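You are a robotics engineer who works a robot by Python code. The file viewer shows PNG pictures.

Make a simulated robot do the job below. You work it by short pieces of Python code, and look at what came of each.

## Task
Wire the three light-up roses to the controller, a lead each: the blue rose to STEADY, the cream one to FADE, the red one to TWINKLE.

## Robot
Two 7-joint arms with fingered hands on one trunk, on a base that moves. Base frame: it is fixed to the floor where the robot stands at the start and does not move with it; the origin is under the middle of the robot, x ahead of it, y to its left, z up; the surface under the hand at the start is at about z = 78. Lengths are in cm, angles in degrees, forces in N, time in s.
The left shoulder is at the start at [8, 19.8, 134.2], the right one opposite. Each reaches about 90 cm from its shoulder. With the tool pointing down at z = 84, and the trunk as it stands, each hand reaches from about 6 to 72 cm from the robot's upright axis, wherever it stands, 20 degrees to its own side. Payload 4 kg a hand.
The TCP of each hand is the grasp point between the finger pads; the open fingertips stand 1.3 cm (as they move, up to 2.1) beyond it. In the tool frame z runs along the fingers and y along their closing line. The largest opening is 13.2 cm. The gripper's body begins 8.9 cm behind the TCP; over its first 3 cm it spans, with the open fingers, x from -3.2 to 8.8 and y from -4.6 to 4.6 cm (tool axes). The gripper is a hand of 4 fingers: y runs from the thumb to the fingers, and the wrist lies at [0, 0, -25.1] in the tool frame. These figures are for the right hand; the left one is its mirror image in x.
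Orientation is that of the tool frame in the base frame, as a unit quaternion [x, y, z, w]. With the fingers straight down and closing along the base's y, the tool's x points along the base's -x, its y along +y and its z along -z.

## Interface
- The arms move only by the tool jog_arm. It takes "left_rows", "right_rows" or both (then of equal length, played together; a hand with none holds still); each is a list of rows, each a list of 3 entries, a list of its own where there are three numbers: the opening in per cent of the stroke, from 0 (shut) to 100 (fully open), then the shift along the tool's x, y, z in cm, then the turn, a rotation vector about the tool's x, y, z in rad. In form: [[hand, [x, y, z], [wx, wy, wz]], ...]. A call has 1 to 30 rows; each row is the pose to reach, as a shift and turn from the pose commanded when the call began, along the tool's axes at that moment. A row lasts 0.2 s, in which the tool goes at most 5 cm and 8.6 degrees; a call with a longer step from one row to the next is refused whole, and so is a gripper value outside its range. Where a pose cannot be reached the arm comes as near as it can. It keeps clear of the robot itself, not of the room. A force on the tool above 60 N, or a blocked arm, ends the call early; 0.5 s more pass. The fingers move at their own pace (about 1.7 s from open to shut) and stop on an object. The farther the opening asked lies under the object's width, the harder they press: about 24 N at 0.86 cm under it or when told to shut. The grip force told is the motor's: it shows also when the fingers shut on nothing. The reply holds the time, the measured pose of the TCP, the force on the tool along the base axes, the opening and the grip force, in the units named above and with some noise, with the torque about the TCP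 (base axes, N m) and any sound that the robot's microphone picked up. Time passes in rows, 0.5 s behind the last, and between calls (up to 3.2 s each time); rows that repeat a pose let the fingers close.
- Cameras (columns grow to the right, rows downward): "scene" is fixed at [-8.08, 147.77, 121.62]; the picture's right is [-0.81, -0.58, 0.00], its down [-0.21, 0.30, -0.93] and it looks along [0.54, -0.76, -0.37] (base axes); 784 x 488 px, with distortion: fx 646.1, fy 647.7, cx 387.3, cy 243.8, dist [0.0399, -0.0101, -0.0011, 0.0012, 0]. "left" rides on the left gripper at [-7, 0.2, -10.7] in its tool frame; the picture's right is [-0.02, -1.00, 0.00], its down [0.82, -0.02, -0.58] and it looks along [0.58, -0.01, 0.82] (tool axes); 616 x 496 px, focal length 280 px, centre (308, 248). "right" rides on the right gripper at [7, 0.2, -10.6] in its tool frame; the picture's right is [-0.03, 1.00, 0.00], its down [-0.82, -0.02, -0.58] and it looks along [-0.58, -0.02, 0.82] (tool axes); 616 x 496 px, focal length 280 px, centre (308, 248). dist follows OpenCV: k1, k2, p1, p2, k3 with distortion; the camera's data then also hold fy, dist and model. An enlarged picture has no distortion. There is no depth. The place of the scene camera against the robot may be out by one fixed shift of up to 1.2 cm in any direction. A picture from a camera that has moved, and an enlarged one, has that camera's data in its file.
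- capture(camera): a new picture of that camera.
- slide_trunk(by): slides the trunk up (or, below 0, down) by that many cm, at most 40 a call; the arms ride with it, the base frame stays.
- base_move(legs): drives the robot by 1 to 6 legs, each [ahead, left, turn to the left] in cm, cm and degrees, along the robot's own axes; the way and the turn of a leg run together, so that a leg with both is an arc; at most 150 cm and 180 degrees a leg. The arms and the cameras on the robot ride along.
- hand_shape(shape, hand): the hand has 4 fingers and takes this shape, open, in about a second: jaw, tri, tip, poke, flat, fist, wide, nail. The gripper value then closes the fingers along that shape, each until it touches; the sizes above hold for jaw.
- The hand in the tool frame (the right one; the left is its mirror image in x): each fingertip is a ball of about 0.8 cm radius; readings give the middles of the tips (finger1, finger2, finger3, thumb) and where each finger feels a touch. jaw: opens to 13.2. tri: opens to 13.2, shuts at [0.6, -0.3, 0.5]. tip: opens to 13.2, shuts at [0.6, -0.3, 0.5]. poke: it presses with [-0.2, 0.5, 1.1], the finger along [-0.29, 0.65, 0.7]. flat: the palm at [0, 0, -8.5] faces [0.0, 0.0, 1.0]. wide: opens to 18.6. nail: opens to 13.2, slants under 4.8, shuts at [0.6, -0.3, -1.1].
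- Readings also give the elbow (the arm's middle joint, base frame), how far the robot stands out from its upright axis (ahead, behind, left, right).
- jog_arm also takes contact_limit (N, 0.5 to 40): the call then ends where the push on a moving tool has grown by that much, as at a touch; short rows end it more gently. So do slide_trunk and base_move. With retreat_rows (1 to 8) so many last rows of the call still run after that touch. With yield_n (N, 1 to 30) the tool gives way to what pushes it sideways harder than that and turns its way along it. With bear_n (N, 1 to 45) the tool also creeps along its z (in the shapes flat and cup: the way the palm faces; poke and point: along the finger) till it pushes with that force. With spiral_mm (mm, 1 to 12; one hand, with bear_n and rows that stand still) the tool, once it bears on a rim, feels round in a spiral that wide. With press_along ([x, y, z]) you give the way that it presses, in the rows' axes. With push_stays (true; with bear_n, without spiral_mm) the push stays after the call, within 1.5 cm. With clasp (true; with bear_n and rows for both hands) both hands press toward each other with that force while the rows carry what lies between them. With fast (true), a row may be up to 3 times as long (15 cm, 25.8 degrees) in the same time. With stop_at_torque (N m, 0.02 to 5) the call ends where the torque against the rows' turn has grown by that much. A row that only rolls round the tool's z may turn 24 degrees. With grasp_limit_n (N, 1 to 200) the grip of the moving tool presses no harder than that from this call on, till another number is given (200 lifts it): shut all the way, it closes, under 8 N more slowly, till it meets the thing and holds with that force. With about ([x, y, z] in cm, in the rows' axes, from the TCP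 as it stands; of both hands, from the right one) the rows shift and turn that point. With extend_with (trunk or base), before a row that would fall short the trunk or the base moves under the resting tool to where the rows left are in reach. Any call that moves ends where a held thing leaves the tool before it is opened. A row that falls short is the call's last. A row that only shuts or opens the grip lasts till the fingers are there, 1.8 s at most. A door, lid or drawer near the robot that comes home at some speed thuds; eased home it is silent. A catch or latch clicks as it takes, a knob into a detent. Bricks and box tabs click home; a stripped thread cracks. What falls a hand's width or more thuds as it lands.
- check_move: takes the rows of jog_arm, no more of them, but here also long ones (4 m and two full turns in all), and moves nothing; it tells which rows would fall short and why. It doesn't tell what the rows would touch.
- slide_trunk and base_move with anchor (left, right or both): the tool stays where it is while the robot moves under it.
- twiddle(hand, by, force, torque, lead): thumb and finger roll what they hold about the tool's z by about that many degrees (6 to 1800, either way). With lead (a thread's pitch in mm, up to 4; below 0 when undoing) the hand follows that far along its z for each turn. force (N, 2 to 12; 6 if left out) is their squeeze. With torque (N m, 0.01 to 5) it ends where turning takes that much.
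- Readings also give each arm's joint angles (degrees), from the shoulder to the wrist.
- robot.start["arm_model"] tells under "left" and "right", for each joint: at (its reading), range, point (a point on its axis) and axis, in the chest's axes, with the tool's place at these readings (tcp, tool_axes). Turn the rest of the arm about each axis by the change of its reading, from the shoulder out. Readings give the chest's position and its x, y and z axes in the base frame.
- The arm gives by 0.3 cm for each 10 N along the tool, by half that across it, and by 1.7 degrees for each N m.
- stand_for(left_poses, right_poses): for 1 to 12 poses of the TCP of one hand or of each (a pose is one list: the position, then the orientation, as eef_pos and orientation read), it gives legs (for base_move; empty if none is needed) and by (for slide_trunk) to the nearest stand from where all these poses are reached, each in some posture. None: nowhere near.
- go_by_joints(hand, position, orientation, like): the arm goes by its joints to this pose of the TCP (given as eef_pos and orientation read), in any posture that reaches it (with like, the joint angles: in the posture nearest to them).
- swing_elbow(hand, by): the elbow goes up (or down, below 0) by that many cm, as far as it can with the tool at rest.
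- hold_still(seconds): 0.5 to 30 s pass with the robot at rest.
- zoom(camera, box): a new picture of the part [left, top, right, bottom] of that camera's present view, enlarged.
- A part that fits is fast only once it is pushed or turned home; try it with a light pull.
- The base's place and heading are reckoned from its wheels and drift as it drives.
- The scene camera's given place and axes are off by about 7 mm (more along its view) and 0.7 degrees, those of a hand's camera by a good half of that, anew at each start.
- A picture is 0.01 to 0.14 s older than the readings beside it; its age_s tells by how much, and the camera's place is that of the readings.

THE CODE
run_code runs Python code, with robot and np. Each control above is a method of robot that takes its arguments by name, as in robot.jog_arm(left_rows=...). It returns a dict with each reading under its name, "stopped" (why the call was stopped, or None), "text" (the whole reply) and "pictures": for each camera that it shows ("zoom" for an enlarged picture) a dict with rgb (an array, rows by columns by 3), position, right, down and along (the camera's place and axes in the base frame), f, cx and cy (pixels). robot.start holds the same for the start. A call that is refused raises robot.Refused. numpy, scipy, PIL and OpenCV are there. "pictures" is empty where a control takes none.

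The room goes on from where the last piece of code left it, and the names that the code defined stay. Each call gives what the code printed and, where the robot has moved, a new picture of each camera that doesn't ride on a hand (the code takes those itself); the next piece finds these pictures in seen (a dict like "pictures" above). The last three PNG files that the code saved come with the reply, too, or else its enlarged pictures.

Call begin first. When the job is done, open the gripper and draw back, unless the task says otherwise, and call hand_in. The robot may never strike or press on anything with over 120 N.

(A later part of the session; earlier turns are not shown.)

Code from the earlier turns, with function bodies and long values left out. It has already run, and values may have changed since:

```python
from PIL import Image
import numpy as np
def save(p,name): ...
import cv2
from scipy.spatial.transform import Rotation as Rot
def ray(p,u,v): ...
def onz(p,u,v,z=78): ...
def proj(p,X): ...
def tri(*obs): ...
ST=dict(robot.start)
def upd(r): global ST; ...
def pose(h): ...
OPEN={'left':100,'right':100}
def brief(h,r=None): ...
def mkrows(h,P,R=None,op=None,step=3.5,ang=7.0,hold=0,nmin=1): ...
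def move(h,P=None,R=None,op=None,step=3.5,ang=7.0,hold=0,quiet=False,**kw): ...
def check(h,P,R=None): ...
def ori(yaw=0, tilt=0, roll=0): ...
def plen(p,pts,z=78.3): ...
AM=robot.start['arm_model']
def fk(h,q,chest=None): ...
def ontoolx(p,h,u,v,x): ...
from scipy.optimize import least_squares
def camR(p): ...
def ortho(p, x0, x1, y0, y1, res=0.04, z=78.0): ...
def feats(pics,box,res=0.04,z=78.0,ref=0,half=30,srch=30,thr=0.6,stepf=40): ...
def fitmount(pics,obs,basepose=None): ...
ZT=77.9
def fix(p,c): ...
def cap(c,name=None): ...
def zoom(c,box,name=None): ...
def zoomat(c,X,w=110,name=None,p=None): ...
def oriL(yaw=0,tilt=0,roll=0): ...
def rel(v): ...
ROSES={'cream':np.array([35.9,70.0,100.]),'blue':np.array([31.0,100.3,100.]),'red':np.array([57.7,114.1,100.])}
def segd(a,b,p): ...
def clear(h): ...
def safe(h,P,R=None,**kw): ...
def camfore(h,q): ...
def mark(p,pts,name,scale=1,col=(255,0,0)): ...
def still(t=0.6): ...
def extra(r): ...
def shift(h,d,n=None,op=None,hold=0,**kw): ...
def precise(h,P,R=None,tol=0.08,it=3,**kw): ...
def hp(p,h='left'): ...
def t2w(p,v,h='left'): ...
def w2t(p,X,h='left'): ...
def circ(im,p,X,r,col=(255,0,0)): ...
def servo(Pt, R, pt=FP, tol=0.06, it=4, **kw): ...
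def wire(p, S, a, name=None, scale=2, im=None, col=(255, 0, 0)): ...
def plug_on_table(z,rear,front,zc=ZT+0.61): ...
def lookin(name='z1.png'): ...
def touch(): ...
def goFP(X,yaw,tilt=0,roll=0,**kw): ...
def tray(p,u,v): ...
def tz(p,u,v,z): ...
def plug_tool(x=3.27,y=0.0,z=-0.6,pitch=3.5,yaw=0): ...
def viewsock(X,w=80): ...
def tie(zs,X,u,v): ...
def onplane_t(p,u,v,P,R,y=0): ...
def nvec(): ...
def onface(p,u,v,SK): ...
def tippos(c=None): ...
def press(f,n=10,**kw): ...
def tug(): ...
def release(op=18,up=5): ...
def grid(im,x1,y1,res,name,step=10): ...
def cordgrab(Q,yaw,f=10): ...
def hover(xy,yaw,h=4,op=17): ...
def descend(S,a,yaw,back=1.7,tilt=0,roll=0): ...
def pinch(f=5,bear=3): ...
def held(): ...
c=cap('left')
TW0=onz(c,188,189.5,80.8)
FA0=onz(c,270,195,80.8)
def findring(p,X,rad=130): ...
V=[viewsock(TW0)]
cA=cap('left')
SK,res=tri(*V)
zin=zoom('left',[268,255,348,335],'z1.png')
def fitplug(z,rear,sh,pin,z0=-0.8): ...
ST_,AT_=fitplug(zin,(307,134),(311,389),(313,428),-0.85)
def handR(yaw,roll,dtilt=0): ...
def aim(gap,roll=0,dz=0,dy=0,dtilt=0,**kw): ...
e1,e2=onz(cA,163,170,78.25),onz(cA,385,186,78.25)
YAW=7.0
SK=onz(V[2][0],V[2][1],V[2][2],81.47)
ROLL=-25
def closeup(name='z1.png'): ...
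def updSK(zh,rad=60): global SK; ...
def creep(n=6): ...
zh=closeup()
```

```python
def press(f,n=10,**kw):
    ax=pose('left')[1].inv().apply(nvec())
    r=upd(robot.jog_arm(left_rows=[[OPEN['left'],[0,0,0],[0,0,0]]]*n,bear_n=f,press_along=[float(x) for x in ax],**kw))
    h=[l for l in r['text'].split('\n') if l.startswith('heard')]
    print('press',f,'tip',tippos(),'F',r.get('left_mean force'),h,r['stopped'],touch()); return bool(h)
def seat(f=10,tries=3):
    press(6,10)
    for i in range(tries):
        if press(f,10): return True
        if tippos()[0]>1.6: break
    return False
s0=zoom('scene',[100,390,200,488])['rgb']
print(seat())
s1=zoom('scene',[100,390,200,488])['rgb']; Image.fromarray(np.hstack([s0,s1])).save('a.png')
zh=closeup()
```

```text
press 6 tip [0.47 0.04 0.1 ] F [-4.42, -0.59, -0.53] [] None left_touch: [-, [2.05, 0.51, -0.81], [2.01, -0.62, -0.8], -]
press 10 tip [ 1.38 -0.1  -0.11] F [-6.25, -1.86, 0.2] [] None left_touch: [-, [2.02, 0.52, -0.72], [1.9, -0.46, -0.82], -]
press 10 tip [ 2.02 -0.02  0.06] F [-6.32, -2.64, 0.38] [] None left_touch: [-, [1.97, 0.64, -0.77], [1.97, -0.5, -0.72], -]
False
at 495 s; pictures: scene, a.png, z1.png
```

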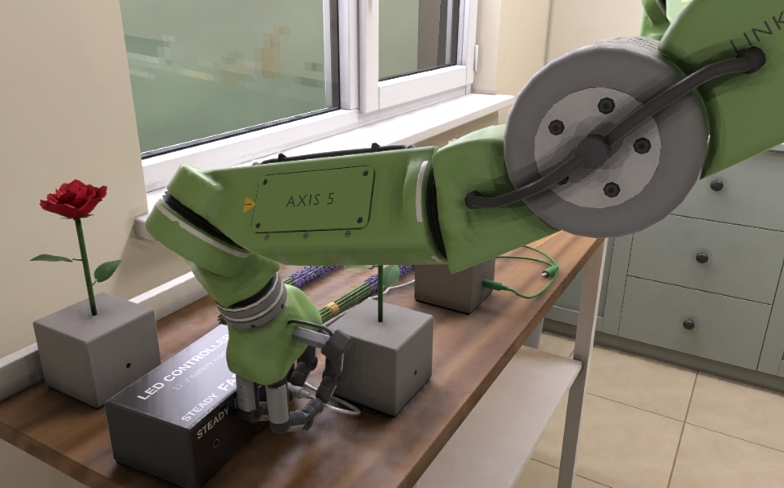

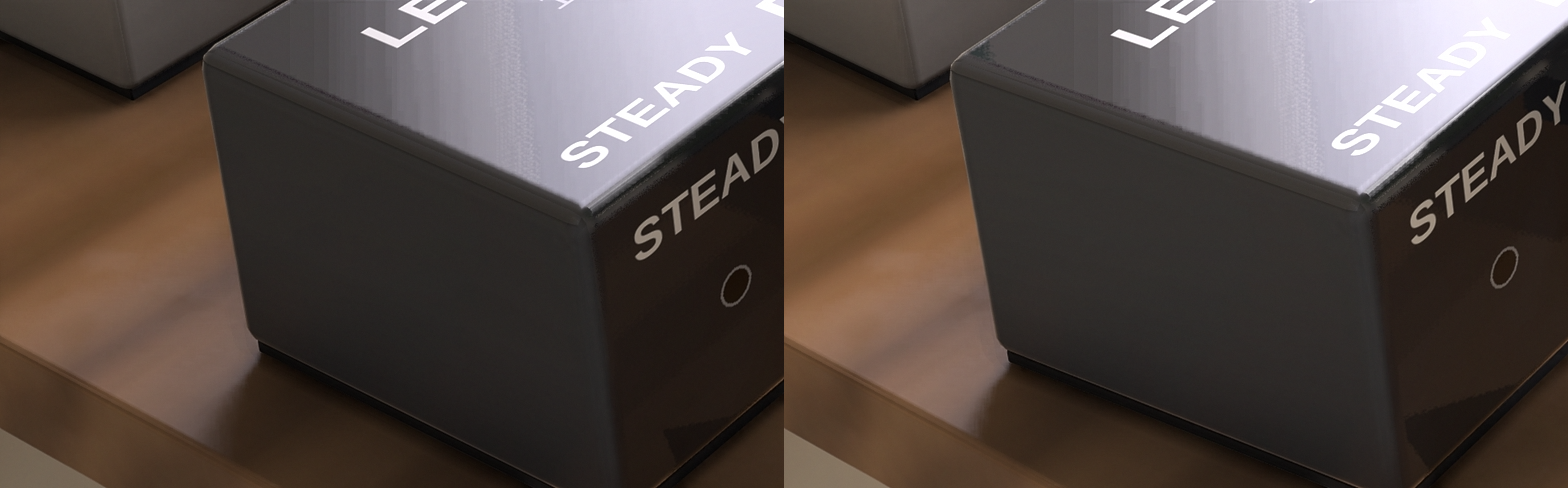

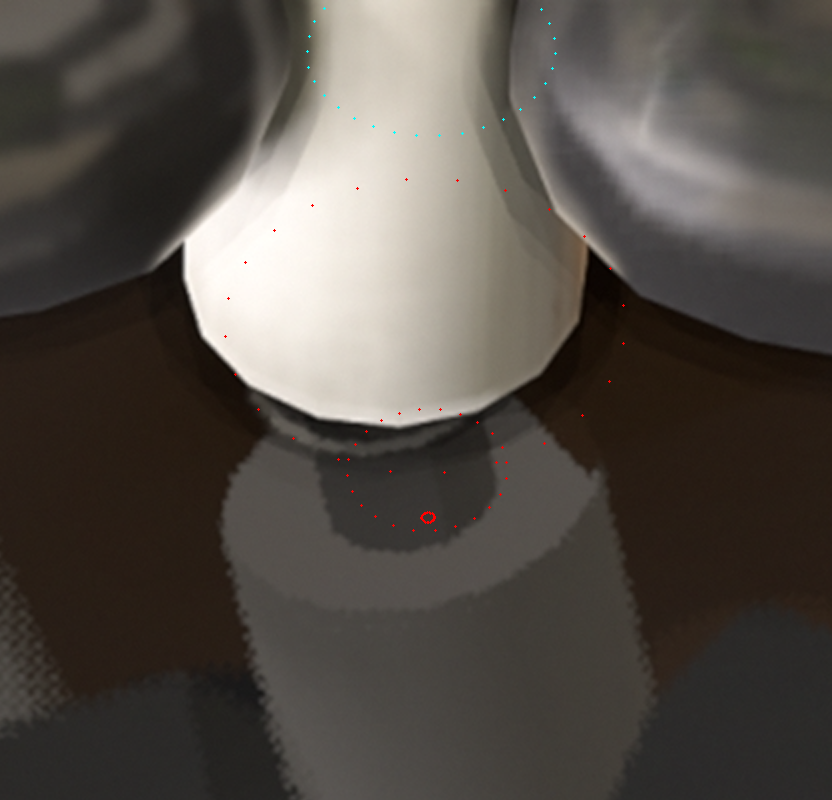

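```python
for i in range(5):
    F=still()
    if F@nvec()>-1: break
    shift('left',-nvec()*0.12,n=1)
r=shift('left',[0,0,0],op=16,hold=4,grasp_limit_n=200); print(touch(),still())
shift('left',-nvec()*0.6,n=2)
p0=pose('left')[0]
shift('left',[-1,1.7,3.6],n=4,contact_limit=4)
r=upd(robot.base_move(legs=[[6,0,0]],anchor='left')); print(r['stopped'],ST['robot x, y, heading']); brief('left'); still()
c=cap('left','l.png'); zz=zoom('left',[200,170,400,330],'z1.png')
```

```text
no touch [ 0.  -0.1  0.5]
None [-12.07, 88.69, 6.1]
left p [ 30.48 107.87  84.51] z [ 0.02 -0.42 -0.91] x [ 1.    0.08 -0.01] F [0.6, -0.2, -0.4] w 2.11 g 0.1 stop None
at 506 s; pictures: scene, l.png, z1.png
```

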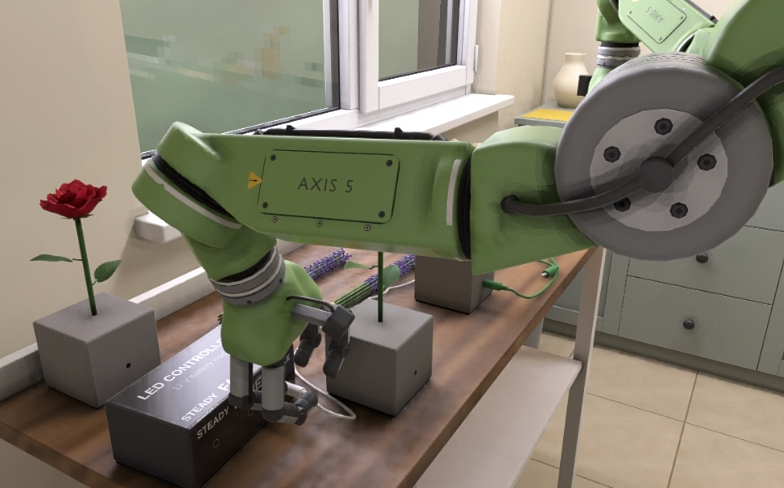

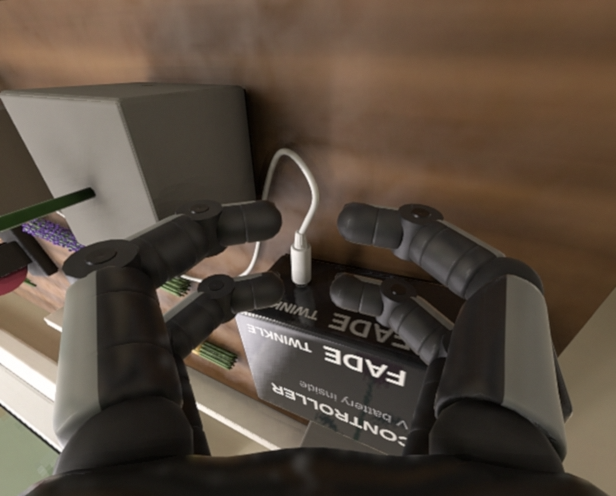

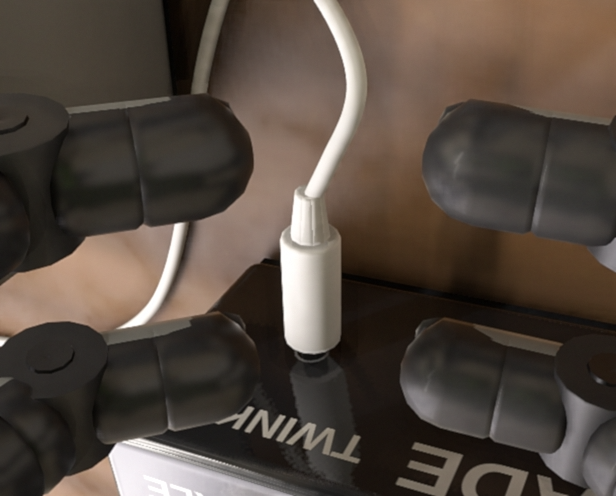

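```python
print('top corner',onz(c,240,313,84.35),onz(c,268,403,84.35),onz(c,405,346,84.35))
shift('right',[0,0,0],op=3,hold=5)
ok=True
for P,R in [([27,50,101],ori(45,10)),([33,60,109],ori(80,20)),([42,80,109],ori(95,28)),([43.5,96,102],ori(97,32))]:
    ok=safe('right',P,R,quiet=True,step=2.5); clear('right')
    if not ok: break
brief('right'); print(ST['chest position']); brief('left')
cr=cap('right','r.png')
```

```text
top corner [ 38.07 103.71  84.35] [ 48.56 106.09  84.35] [ 34.63 113.83  84.35]
right clear(arm,hand) {'cream': (25.0, 18.6), 'blue': (34.6, 41.8), 'red': (64.8, 66.5)} elbow [  2.11  65.97 116.32]
NO: right hand would fall short: row 5, 6 (row 5: joint 3, 6 at its end (1 is at the shoulder); short by 0.8 cm and 2.0 degrees; no clear posture reaches the last pose from here; it does with the base 0.0 cm ahead and 10.0 to the left; it does with the tool turned by [-2.0, -14.0, -5.0] degrees about the base axes; with extend_with the robot looks for a place from which the rows are in reach)
right clear(arm,hand) {'cream': (25.0, 18.6), 'blue': (34.6, 41.8), 'red': (64.8, 66.5)} elbow [  2.11  65.97 116.32]
right p [ 27.11  49.93 100.99] z [ 0.12  0.12 -0.98] x [-0.7  -0.7  -0.17] F [-0.7, 0.1, -0.3] w 0.28 g 0.1 stop None
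[-11.8, 88.55, 140.22]
left p [ 30.56 107.8   84.25] z [ 0.02 -0.42 -0.91] x [ 1.    0.08 -0.02] F [-0.4, 0.0, -0.1] w 2.11 g 0.2 stop None
at 514 s; pictures: scene, r.png
```

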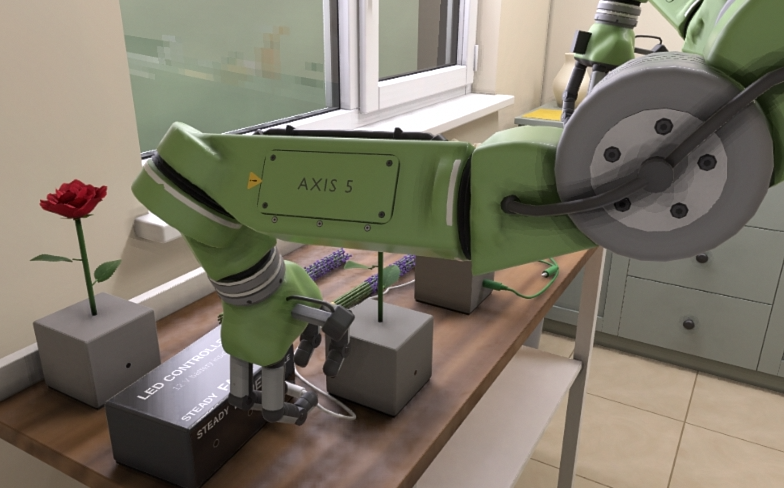

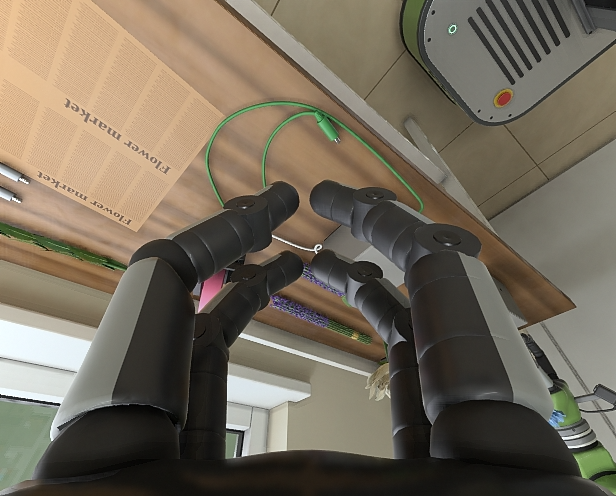

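```python
for P,R in [([42,53,105],ori(65,15)),([46,72,108],ori(90,25)),([45,90,106],ori(97,30)),([44,99,98],ori(100,32))]:
    ok=safe('right',P,R,quiet=True,step=2.5); clear('right')
    if not ok: break
brief('right'); print(ST['chest position']); brief('left'); upd(robot.hold_still(seconds=0.6))
cr=cap('right','r.png')
```

```text
right clear(arm,hand) {'cream': (21.0, 17.2), 'blue': (33.7, 41.3), 'red': (61.4, 60.0)} elbow [ 13.34  61.2  120.23]
right clear(arm,hand) {'cream': (18.1, 12.2), 'blue': (29.0, 28.3), 'red': (52.9, 43.1)} elbow [ 16.8   66.47 121.7 ]
right clear(arm,hand) {'cream': (14.6, 15.8), 'blue': (21.9, 15.5), 'red': (38.5, 27.2)} elbow [ 17.55  72.79 118.35]
NO: right hand would fall short: row 5, 6 (row 5: joint 5 at its end (1 is at the shoulder); short by 0.7 cm and 0.0 degrees; another posture of the arm reaches the last pose; with extend_with the robot looks for a place from which the rows are in reach)
right clear(arm,hand) {'cream': (14.6, 15.8), 'blue': (21.9, 15.5), 'red': (38.5, 27.2)} elbow [ 17.55  72.79 118.35]
right p [ 44.96  89.99 105.9 ] z [-0.06  0.5  -0.87] x [ 0.11 -0.86 -0.5 ] F [-0.6, 0.0, 0.5] w 0.28 g 0.1 stop None
[-11.67, 88.73, 140.17]
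left p [ 30.54 107.83  84.26] z [ 0.02 -0.42 -0.91] x [ 1.    0.08 -0.01] F [-0.1, 0.0, 0.3] w 2.11 g 0.2 stop None
at 521 s; pictures: scene, r.png
```

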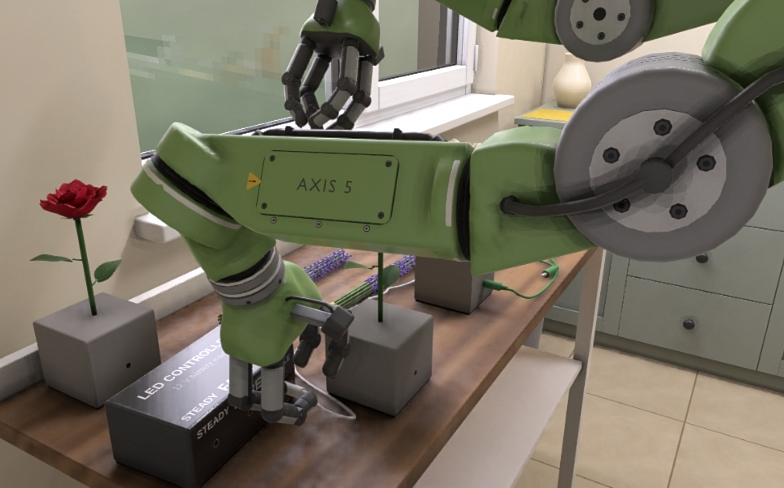

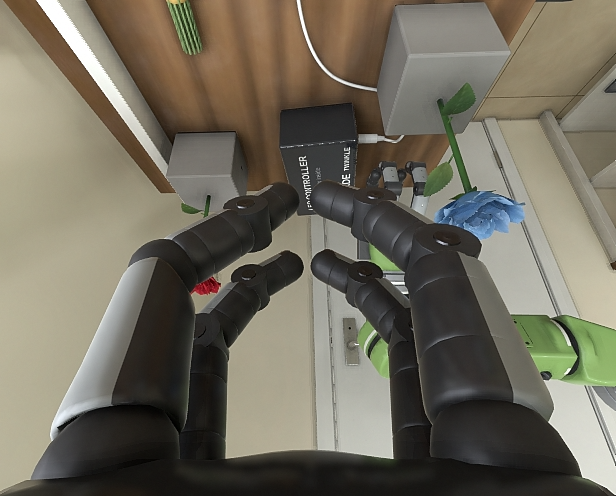

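```python
def ik(h,P,R,q0=None,chest=None):
    q0=np.array(ST[h+'_joint angles'] if q0 is None else q0,float); rg=np.array(AM[h]['range'])
    def res(q):
        t,M,_=fk(h,q,chest); return np.r_[t-P,30*(Rot.from_matrix(M)*R.inv()).as_rotvec(),0.002*(q-q0)]
    s=least_squares(res,np.clip(q0,rg[:,0]+2.1,rg[:,1]-2.1),bounds=(rg[:,0]+2,rg[:,1]-2)); t,M,pts=fk(h,s.x,chest)
    cl=min(min(segd(pts[2],pts[3],p)-7,segd(pts[3],pts[5],p)-5.5,segd(pts[5],t-M[:,2]*9,p)-4.5)-3.5 for p in ROSES.values())
    return s.x.round(0),round(float(np.linalg.norm(res(s.x)[:6])),2),round(float(cl),1)
C0=np.array(ST['chest position']);CA=np.array(ST['chest axes']).T
print(ST['right_joint angles'])
for db in [(0,0,0),(0,8,0),(0,8,-4),(0,14,0)]:
    for tl in [0,10,20,30]:
        print(db,tl,ik('right',np.array([44.5,108.5,85.8]),ori(100,tl),chest=(C0+db,CA)), ik('right',np.array([44.5,108.5,85.8]),ori(100,tl),q0=[-25,30,20,30,-130,-100,0],chest=(C0+db,CA)))
```

```text
[-2.9, 11.5, 48.2, 54.9, 156.4, 142.5, -41.7]
(0, 0, 0) 0 (array([-34.,  64., -12.,  19., 157.,  81.,   7.]), 1.9, 8.1) (array([ -34.,   64.,  -12.,   19.,   23.,  -81., -127.]), 1.91, 8.1)
(0, 0, 0) 10 (array([-31.,  55., -12.,  36., 162.,  88.,  -1.]), 1.41, 6.3) (array([ -30.,   63.,  -12.,   19.,   31.,  -77., -136.]), 0.58, 7.6)
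(0, 0, 0) 20 (array([-29.,  45., -12.,  56., 162.,  97.,  -5.]), 4.46, 4.9) (array([ -24.,   75.,  -24.,    4., -162.,   56.,  -15.]), 3.66, 6.1)
(0, 0, 0) 30 (array([-28.,  41., -12.,  67., 162., 104.,  -8.]), 8.46, 4.7) (array([ -23.,   68.,  -14.,    4., -161.,   63.,  -19.]), 0.0, 7.0)
(0, 8, 0) 0 (array([-28.,  40.,  10.,  31., 150.,  97.,  -6.]), 0.0, 6.3) (array([ -28.,   39.,   16.,   23.,   28.,  -94., -128.]), 0.0, 6.3)
(0, 8, 0) 10 (array([-23.,  33.,  15.,  35., 160.,  96., -11.]), 0.0, 5.0) (array([ -23.,   32.,   18.,   32.,   38.,  -95., -134.]), 0.0, 5.1)
(0, 8, 0) 20 (array([-21.,  39., -12.,  65., 162., 105., -17.]), 2.62, 3.4) (array([ -17.,   73.,  -24.,    4., -162.,   60.,  -25.]), 4.67, 6.7)
(0, 8, 0) 30 (array([-19.,  36., -12.,  73., 162., 112., -21.]), 6.84, 4.0) (array([ -15.,   74.,  -24.,    4., -161.,   66.,  -30.]), 1.8, 8.0)
(0, 8, -4) 0 (array([-28.,  35.,  19.,  36., 145., 108., -11.]), 0.0, 4.6) (array([ -28.,   33.,   27.,   26.,   32., -104., -124.]), 0.0, 5.4)
(0, 8, -4) 10 (array([-23.,  29.,  22.,  40., 156., 106., -14.]), 0.0, 3.1) (array([ -23.,   27.,   27.,   35.,   42., -104., -128.]), 0.0, 3.5)
(0, 8, -4) 20 (array([-20.,  40., -12.,  68., 162., 111., -19.]), 0.75, 1.3) (array([ -16.,   76.,  -24.,    4., -162.,   65.,  -27.]), 6.63, 6.5)
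(0, 8, -4) 30 (array([-18.,  37., -12.,  76., 162., 118., -23.]), 5.0, 1.9) (array([ -13.,   22.,   45.,    4., -162.,   79.,  -28.]), 4.77, 2.6)
(0, 14, 0) 0 (array([-22.,  26.,  21.,  39., 147., 105., -15.]), 0.0, 5.6) (array([ -22.,   25.,   28.,   32.,   31., -102., -130.]), 0.0, 6.2)
(0, 14, 0) 10 (array([-18.,  23.,  23.,  42., 158., 103., -19.]), 0.0, 4.1) (array([ -18.,   22.,   26.,   39.,   41., -102., -136.]), 0.0, 4.3)
(0, 14, 0) 20 (array([-14.,  35., -12.,  70., 162., 110., -25.]), 1.47, 2.4) (array([ -10.,   72.,  -24.,    4., -162.,   63.,  -33.]), 6.0, 6.8)
(0, 14, 0) 30 (array([-11.,  33., -12.,  76., 162., 118., -31.]), 5.63, 3.0) (array([  -7.,   22.,   41.,    4., -162.,   78.,  -36.]), 4.35, 2.8)
at 521 s; pictures: none, as the robot has not moved
```

```python
ok=safe('right',[45,91,107],ori(98,8),quiet=True)
r=upd(robot.base_move(legs=[[0,9,0]],anchor='left')); print(r['stopped'],ST['robot x, y, heading']); brief('left'); brief('right')
ok=safe('right',[45.5,106,96],ori(100,7),quiet=True,step=2.0); clear('right'); upd(robot.hold_still(seconds=0.6))
cr2=cap('right','r.png'); zr=zoom('right',[208,90,458,290],'z1.png'); brief('left')
```

```text
None [-13.21, 97.59, 6.0]
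left p [ 30.59 108.02  84.35] z [ 0.02 -0.42 -0.91] x [ 1.    0.08 -0.02] F [0.5, 0.5, 0.1] w 2.11 g 0.0 stop None
right p [ 44.05  99.91 106.89] z [-0.02  0.14 -0.99] x [ 0.14 -0.98 -0.14] F [-0.1, -0.3, -0.5] w 0.28 g 0.0 stop None
right clear(arm,hand) {'cream': (21.8, 29.6), 'blue': (11.0, 10.5), 'red': (17.7, 9.1)} elbow [ 18.45  89.34 119.04]
left p [ 30.67 107.96  84.38] z [ 0.02 -0.42 -0.91] x [ 1.    0.08 -0.02] F [-0.2, -0.2, -0.6] w 2.11 g 0.1 stop None
at 528 s; pictures: scene, r.png, z1.png
```

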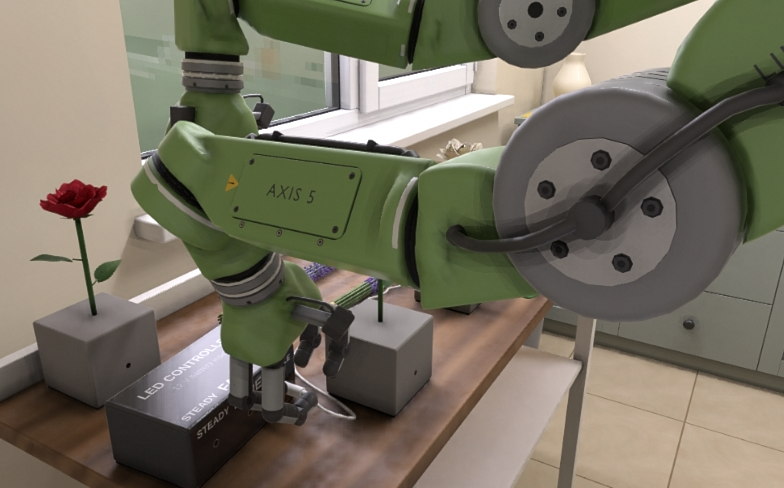

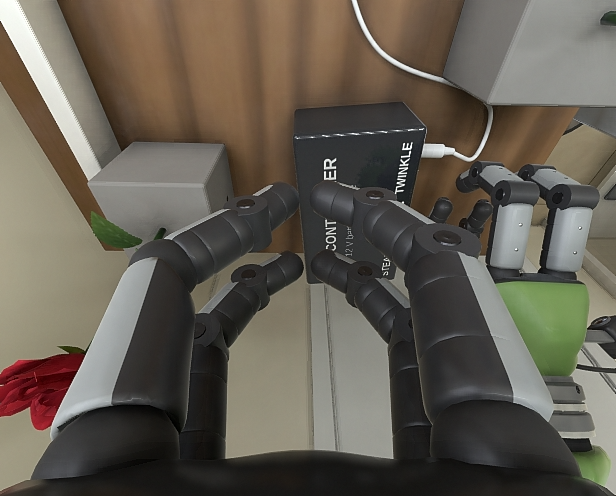

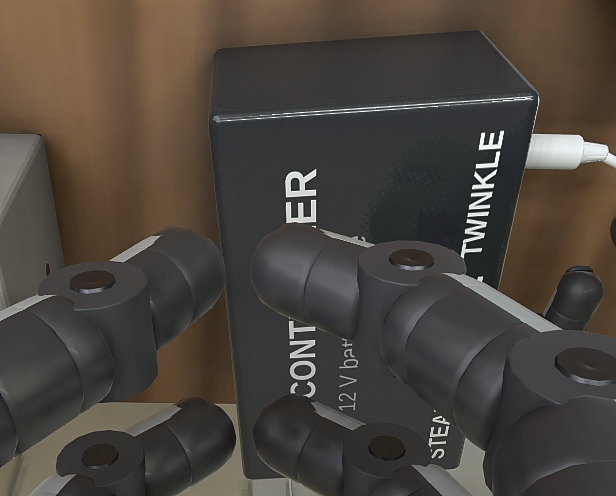

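```python
b1,b2=onz(zr,215,50,78.3),onz(zr,480,32,78.3); print('bottom',b1,b2,np.linalg.norm(b1-b2),np.degrees(np.arctan2(*(b1-b2)[[1,0]])))
for zt in (84.35,84.9):
    t1,t2,t3=onz(zr,209,116,zt),onz(zr,540,94,zt),onz(zr,243,478,zt); print(zt,t1,t2,t3,np.linalg.norm(t1-t2),np.degrees(np.arctan2(*(t1-t2)[[1,0]])))
print('plug rear',onz(zr,582,152,81.45),'tail',onz(zr,606,153,81.45))
PR=(t1+t2)/2; print(PR)
```

```text
bottom [ 46.65 105.64  78.3 ] [ 37.21 103.67  78.3 ] 9.64303084125917 11.79998012626047
84.35 [ 46.64 105.78  84.35] [ 36.92 103.72  84.35] [ 43.25 122.31  84.35] 9.930997594302884 11.920374805729354
84.9 [ 46.64 105.57  84.9 ] [ 37.18 103.57  84.9 ] [ 43.34 121.67  84.9 ] 9.673264894095421 11.920374805729406
plug rear [ 33.21 106.25  81.45] tail [ 32.34 106.17  81.45]
[ 41.91 104.57  84.9 ]
at 528 s; pictures: none, as the robot has not moved
```

```python
def holddown(P,R,f=12):
    ok=safe('right',P+np.array([0,0,2.5]),R,quiet=True,step=2.0); clear('right')
    if not ok: return False
    r=shift('right',[0,0,-3.0],n=8,contact_limit=3); print('right at',pose('right')[0],ST['right_wrist_force'])
    ax=pose('right')[1].inv().apply([0,0,-1.])
    r=upd(robot.jog_arm(right_rows=[[OPEN['right'],[0,0,0],[0,0,0]]]*10,bear_n=f,press_along=[float(x) for x in ax],push_stays=True))
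    print([l for l in r['text'].split('\n') if l.startswith(('right_mean','right_touch','heard'))],r['stopped'],pose('right')[0]); clear('right'); return True
ok=holddown(np.array([43.4,110.2,86.0]),ori(101,6))
still(); c=cap('left','l.png'); zz=zoom('left',[240,200,380,313],'z1.png'); print(ST['right_wrist_force'])
```

```text
right clear(arm,hand) {'cream': (22.9, 32.6), 'blue': (7.2, 10.7), 'red': (11.5, 8.0)} elbow [ 17.88  91.64 117.97]
STOP stopped in row 6 (right hand): the force on the tool changed by as much as was asked; the commanded pose now lies on the row's line, as far along as the tool got
right at [ 43.46 110.29  86.65] [0.0, 0.6, 0.9]
['right_mean force: [-2.63, -1.23, 11.58]', 'right_touch: [[2.33, 0.78, 1.41], -, -, [2.23, -1.12, 1.43]]'] None [ 43.47 110.34  86.66]
right clear(arm,hand) {'cream': (23.2, 32.6), 'blue': (6.5, 10.7), 'red': (10.3, 8.0)} elbow [ 18.26  92.   118.39]
[-2.8, -1.7, 12.4]
at 535 s; pictures: scene, l.png, z1.png
```

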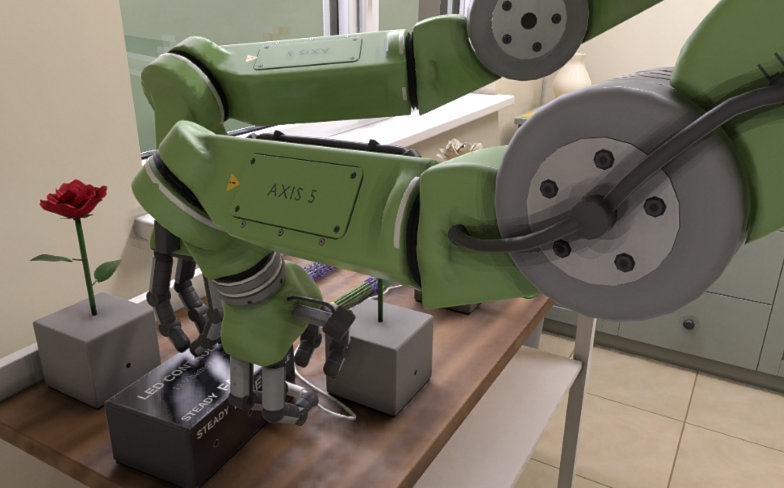

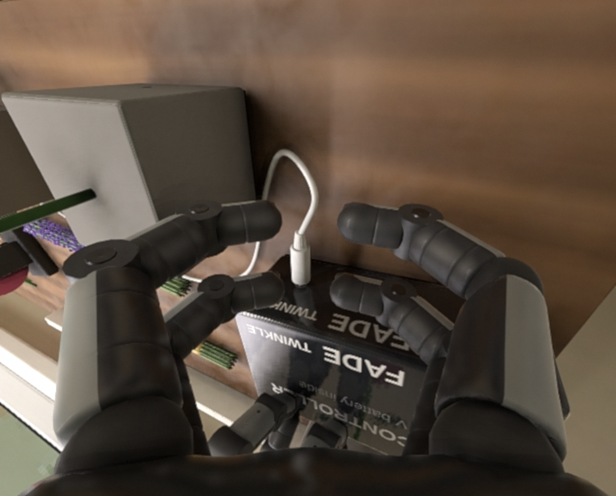

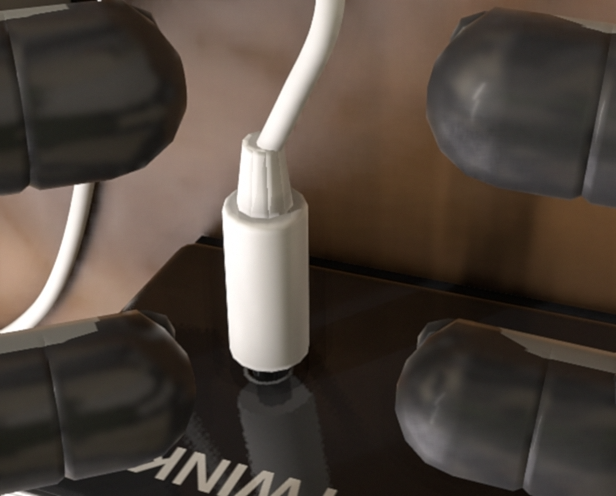

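```python
S,a,yw=plug_on_table(zz,(265.5,211),(268.5,347),81.45)
YAW=11.9; n=nvec()
SK=S+0.5*n; ST_,AT_=np.array([1.8+1.6,0,-1.05]),np.array([1.,0,0])
G=S-1.6*n
R=oriL(YAW,0,-25); up=-R.apply([0,0,1])
servo(G+up*1.8,R,pt=np.array([1.8,0,-1.05]),tol=0.1,it=2,contact_limit=4)
servo(G,R,pt=np.array([1.8,0,-1.05]),tol=0.07,it=3,contact_limit=3)
still(); lookin('z1.png'); print(touch(),ST['left_wrist_force'],ST['right_wrist_force']); cap('left','l.png');
```

```text
shoulder [ 36.   106.66  81.45] len 2.55 yaw 6.3
servo err [0.07 0.25 0.02] ang 0.5 F [-0.2, 0.3, -0.1]
servo err [-0.25  0.05  0.01] ang 0.2 F [0.1, -0.5, 0.4]
no touch [0.0, -0.5, 0.8] [-0.2, 1.5, 10.4]
at 541 s; pictures: scene, z1.png, l.png
```

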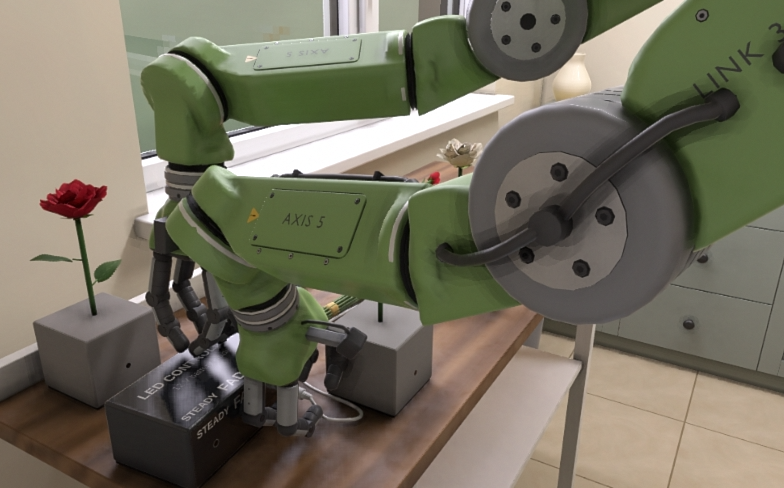

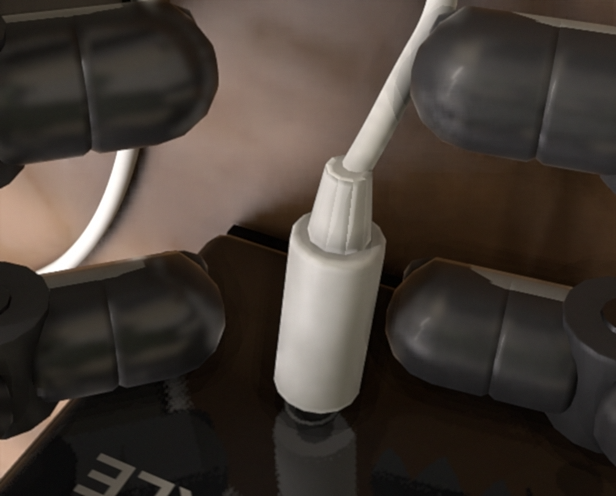

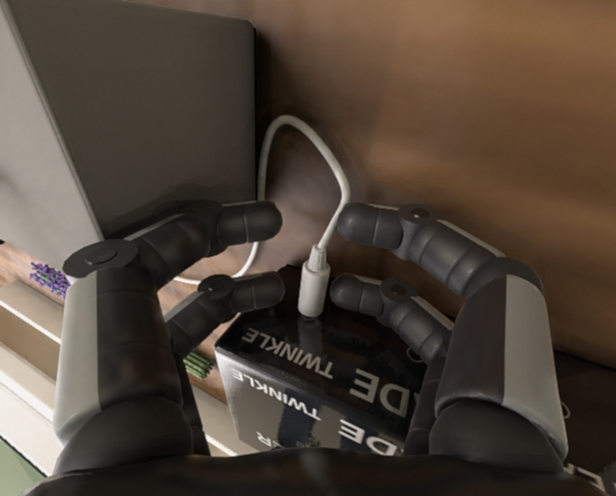

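```python
Rl=pose('left')[1]
shift('left',Rl.apply([-0.25,-0.12,0]),n=1)
shift('left',[0,0,0],op=0,hold=6,grasp_limit_n=5); print(touch(),still())
shift('left',[0,0,0],op=0,hold=3,grasp_limit_n=13); print(touch(),still(),ST['right_wrist_force'])
zin=lookin('z0.png'); print(tippos())
ok=press(7,8) or press(10,10) or press(11,10)
print(ok,ST['right_wrist_force'],pose('right')[0])
lookin('z1.png');
```

```text
left_touch: [-, [1.81, 0.57, -1.12], [1.78, -0.58, -1.13], -] [ 0.2 -1.  -0.6]
left_touch: [-, [1.83, 0.52, -1.11], [1.76, -0.57, -1.02], -] [-0.1  0.6 -0.2] [-0.9, -0.2, 11.8]
[ 0.39 -0.05 -0.16]
press 7 tip [ 0.54  0.11 -0.31] F [-6.15, -1.64, 0.7] [] None left_touch: [-, [1.87, 0.59, -1.19], [1.79, -0.61, -1.1], -]
press 10 tip [ 0.54 -0.05 -0.37] F [-8.85, -2.4, 0.99] [] None left_touch: [-, [1.95, 0.61, -1.22], [1.76, -0.57, -1.09], -]
press 11 tip [ 0.85 -0.03 -0.26] F [-9.87, -2.71, 1.26] ['heard: snap'] None left_touch: [-, [1.92, 0.66, -1.17], [1.81, -0.61, -1.08], -]
True [0.2, -0.5, 13.4] [ 43.69 110.47  86.67]
at 554 s; pictures: scene, z0.png, z1.png
```

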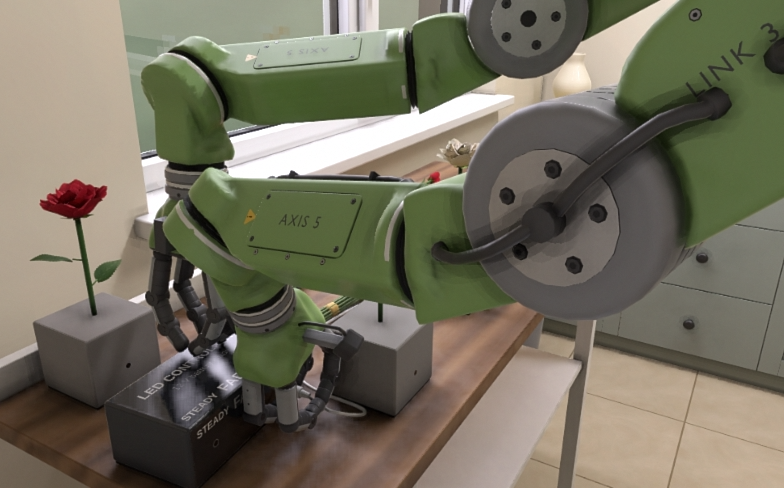

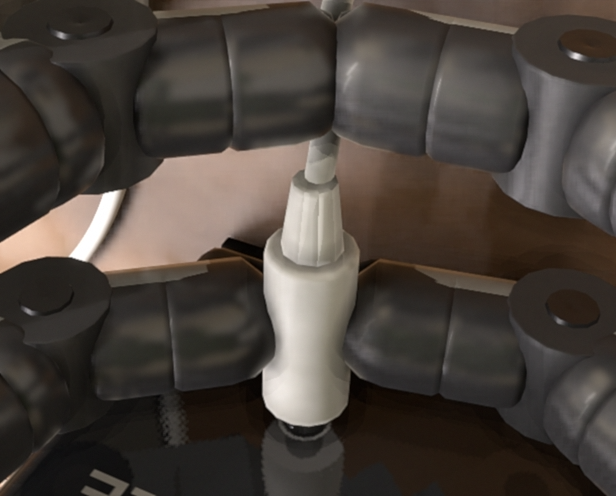

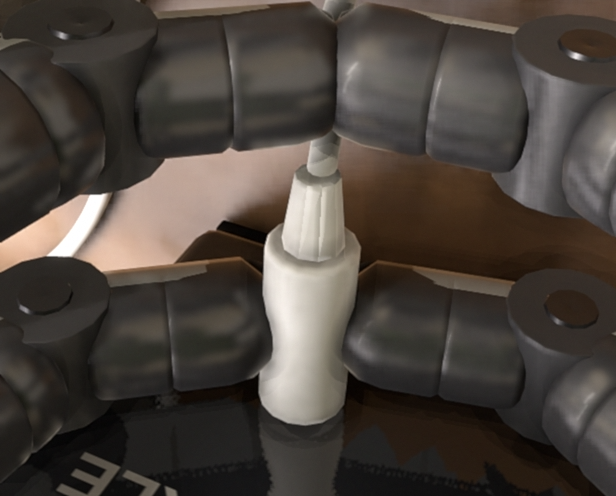

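```python
press(12,5)
def tug():
    for i in range(9):
        F=np.array(ST.get('left_mean force',ST['left_wrist_force']))
        shift('left',-nvec()*(0.2 if F@nvec()<-5 else 0.1),n=1); r=upd(robot.hold_still(seconds=0.6)); F=np.array(r.get('left_mean force',r['left_wrist_force']))
        if F@nvec()>1.3: break
    print('  pull %.1f'%(F@nvec()),F,tippos())
def release(op=16,up=5):
    r=shift('left',[0,0,0],op=op,hold=4,grasp_limit_n=200); print(ST['left_width'],touch())
    u=-pose('left')[1].apply([0,0,1])
    shift('left',-nvec()*0.4,n=1)
    shift('left',u*up-nvec()*0.5,n=5,contact_limit=4)
tug(); release()
shift('right',[0,0,3],n=4); brief('right')
safe('right',[45.5,104,96],ori(100,7),quiet=True,step=2.0); upd(robot.hold_still(seconds=0.6))
cr2=cap('right','r.png'); zr=zoomat('right',S,110,'z1.png',cr2)
```

```text
press 12 tip [ 1.02 -0.03 -0.3 ] F [-9.62, -2.41, 1.71] [] None left_touch: [-, [1.91, 0.67, -1.23], [1.87, -0.57, -1.22], -]
  pull 3.2 [ 2.95  1.6  -0.15] [ 0.93 -0.03 -0.15]
2.16 no touch
right p [ 43.51 110.51  89.07] z [-0.02  0.1  -0.99] x [ 0.19 -0.98 -0.1 ] F [0.3, -0.3, 0.0] w 0.44 g 0.0 stop None
at 570 s; pictures: scene, r.png, z1.png
```

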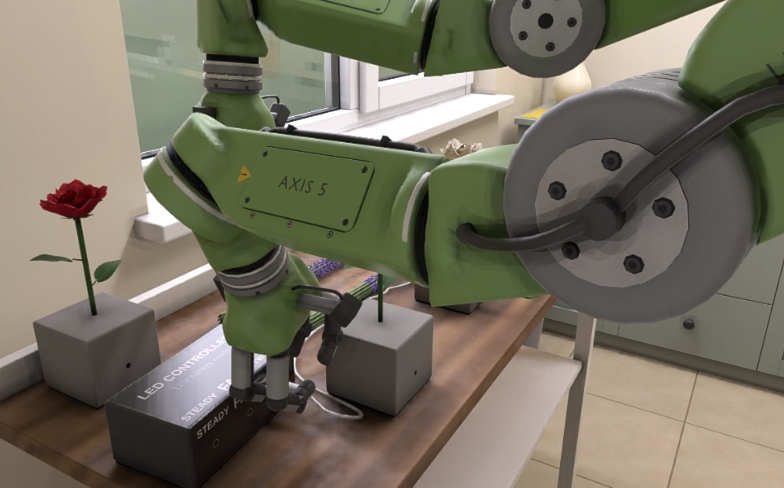

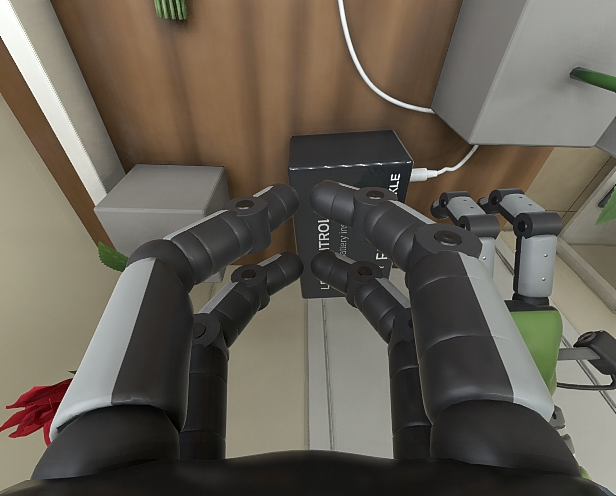

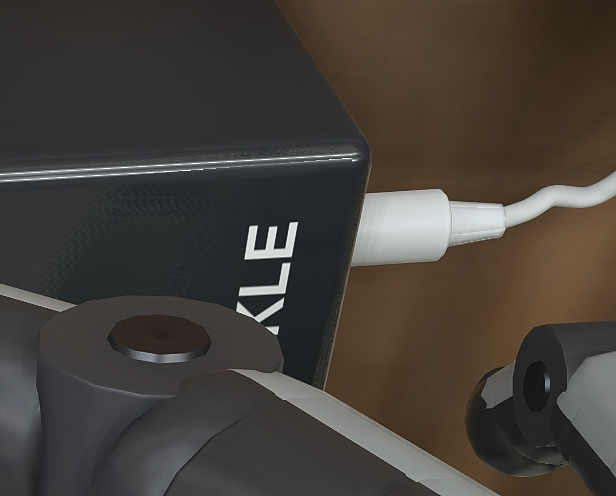

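```python
print('red face',onz(cr2,226,166,78.3),onz(cr2,206,215,86.6),onz(cr2,95,208,86.6),onz(cr2,135,164,78.3),'ctrl',onz(cr2,290,137,78.3),onz(cr2,393,129,78.3))
ok=safe('right',[46,92,108],ori(97,0),quiet=True) and safe('right',[45,74,109],ori(95,-18),quiet=True); clear('right')
shift('right',[0,0,0],op=100,hold=4); upd(robot.hold_still(seconds=0.6))
cr=cap('right','r.png'); im,_,_=ortho(cr,18,68,45,122,0.06,78.2); grid(im,68,122,0.06,'top.png')
```

```text
red face [ 52.91 109.53  78.3 ] [ 52.77 109.67  86.6 ] [ 61.38 110.3   86.6 ] [ 62.04 110.71  78.3 ] ctrl [ 46.77 105.6   78.3 ] [ 37.33 103.4   78.3 ]
right clear(arm,hand) {'cream': (22.1, 13.9), 'blue': (23.0, 22.4), 'red': (39.1, 36.3)} elbow [ 14.98  79.79 124.22]
at 578 s; pictures: scene, r.png, top.png
```

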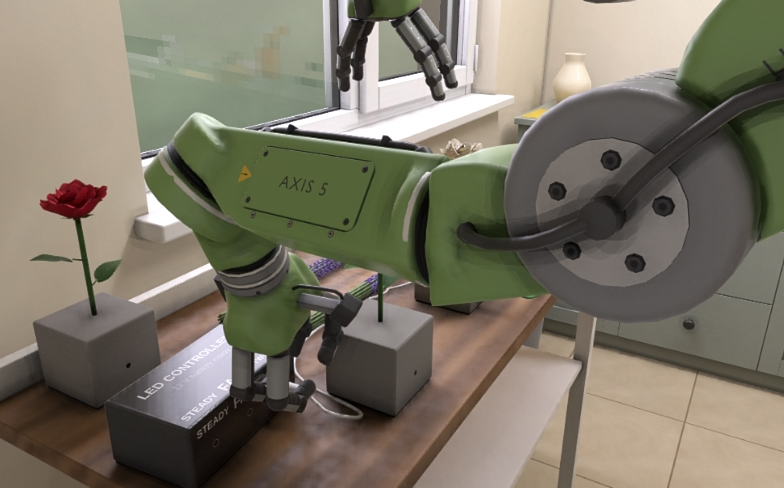

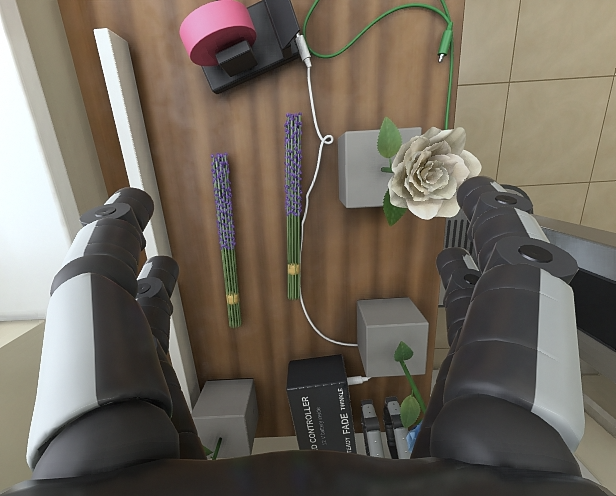

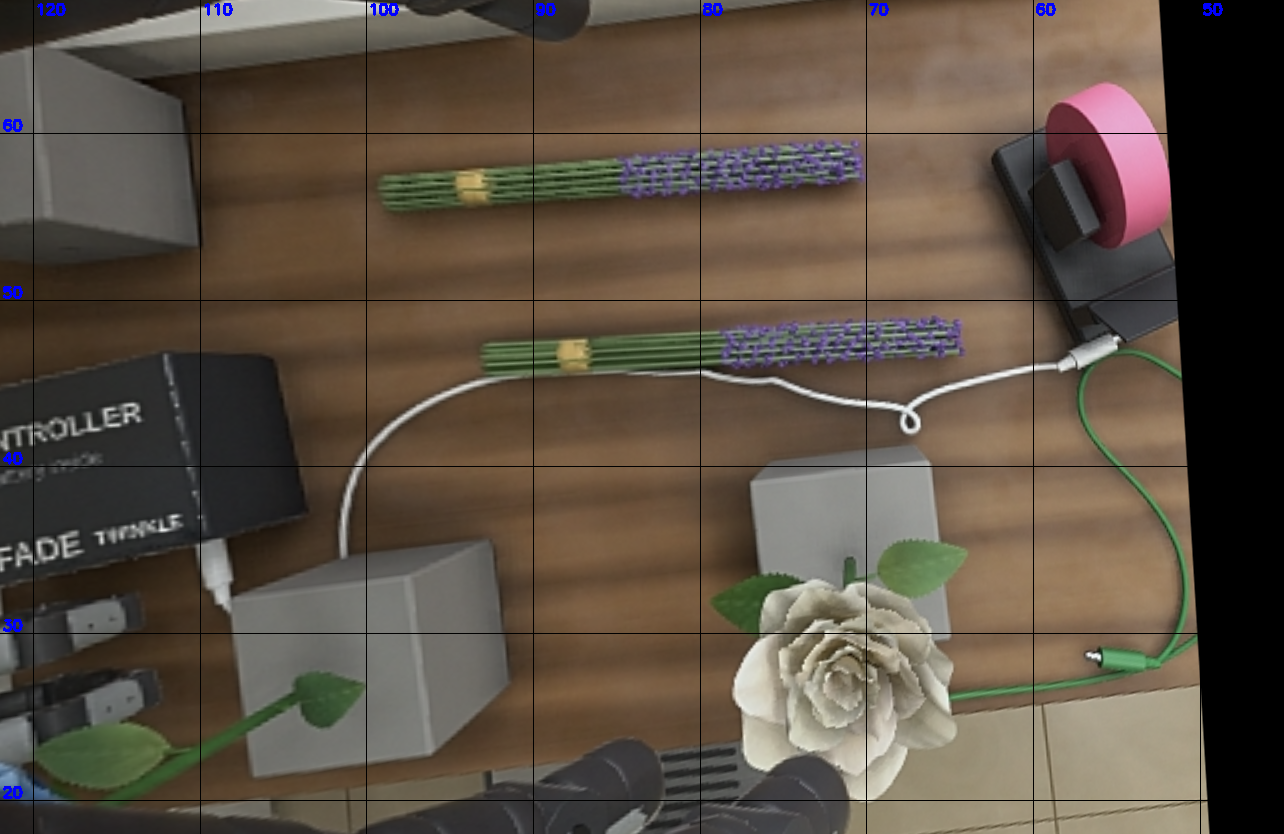

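```python
ok=safe('right',[42,56,107],ori(60,5),quiet=True) and safe('right',[30,52,101],ori(20,5),quiet=True) and safe('right',rel([30,-47,96]),ori(5,0),quiet=True); brief('right')
ok=goFP([31,113,91],12,0,-5)
upd(robot.hand_shape(shape='jaw',hand='left')); OPEN['left']=100
ok=ok and safe('left',[38,114,93],oriL(55,0),quiet=True) and safe('left',[40.2,112.8,92],oriL(103,0),quiet=True); clear('left'); still()
c=cap('left'); zz=zoom('left',[108,0,508,322],'z1.png')
```

```text
right p [21.28 53.55 95.98] z [-0.   -0.01 -1.  ] x [-1.   -0.09  0.  ] F [-1.3, -0.6, -0.4] w 13.15 g 0.0 stop None
left clear(arm,hand) {'cream': (37.3, 35.9), 'blue': (16.0, 11.9), 'red': (15.6, 10.4)} elbow [  9.86 116.07 120.07]
at 589 s; pictures: scene, z1.png
```

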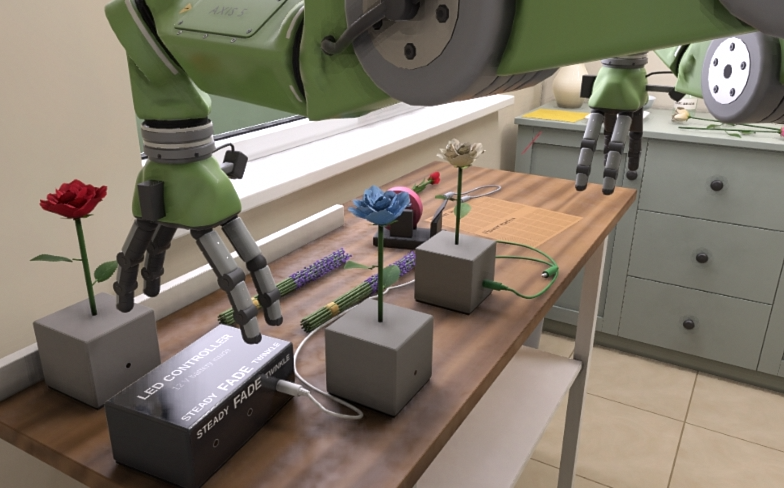

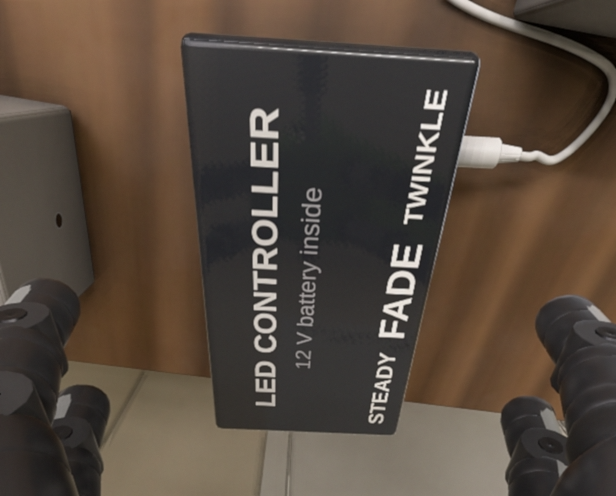

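```python
K=np.array([onz(zz,*uv,84.85) for uv in [(181,39),(481,58),(396,434),(216,428)]]); print(K)
CC=K.mean(0); d=(K[0]-K[1]+K[3]-K[2]); cy=np.degrees(np.arctan2(d[1],d[0])); print('centre',CC,'yaw',cy)
f1,f2=onz(zz,72,110,78.3),onz(zz,94,277,78.3); print('red face',f1,f2,'sock',onz(zz,59,220,81.45),'blue corner',onz(zz,514,17,78.3),'table left edge',onz(zz,150,372,ZT),onz(zz,480,410,ZT))
def setdown():
    F=still()
    for i in range(12):
        if F[2]>-2.0: break
        shift('left',[0,0,-0.25 if F[2]<-10 else -0.17],n=2); F=still()
    print('down',F,pose('left')[0]); return F[2]>-3.5
r=move('left',[CC[0],CC[1]+0.3,81.8],oriL(cy+90,0),contact_limit=6,quiet=True)
if not r['stopped']:
    shift('left',[0,0,0],op=60,hold=6,grasp_limit_n=200); print(touch(),still())
    for i in range(3):
        shift('left',[0,0,0.3],n=2); F=still(); print(F,pose('left')[0])
        if pose('left')[0][2]>82.15: break
zoom('scene',[80,270,450,488],'z1.png');
```

```text
[[ 46.51 105.69  84.85]
 [ 36.75 103.72  84.85]
 [ 33.44 120.23  84.85]
 [ 43.25 122.28  84.85]]
centre [ 39.99 112.98  84.85] yaw 11.606063347524236
red face [ 52.96 109.72  78.3 ] [ 52.19 118.22  78.3 ] sock [ 52.46 114.05  81.45] blue corner [ 34.05 101.36  78.3 ] table left edge [ 48.78 124.66  77.9 ] [ 24.9  122.06  77.9 ]
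left_touch: [[-1.83, 5.04, 0.51], [1.85, 4.98, 0.47], [1.86, -4.99, 0.45], [-1.83, -5.0, 0.59]] [2.1 1.  0.3]
[ 4.3  1.1 -4.3] [ 39.95 113.19  82.13]
[  0.3  -0.2 -12.3] [ 39.85 113.27  82.12]
[  0.1  -0.3 -13.4] [ 39.89 113.45  82.27]
at 600 s; pictures: scene, z1.png
```

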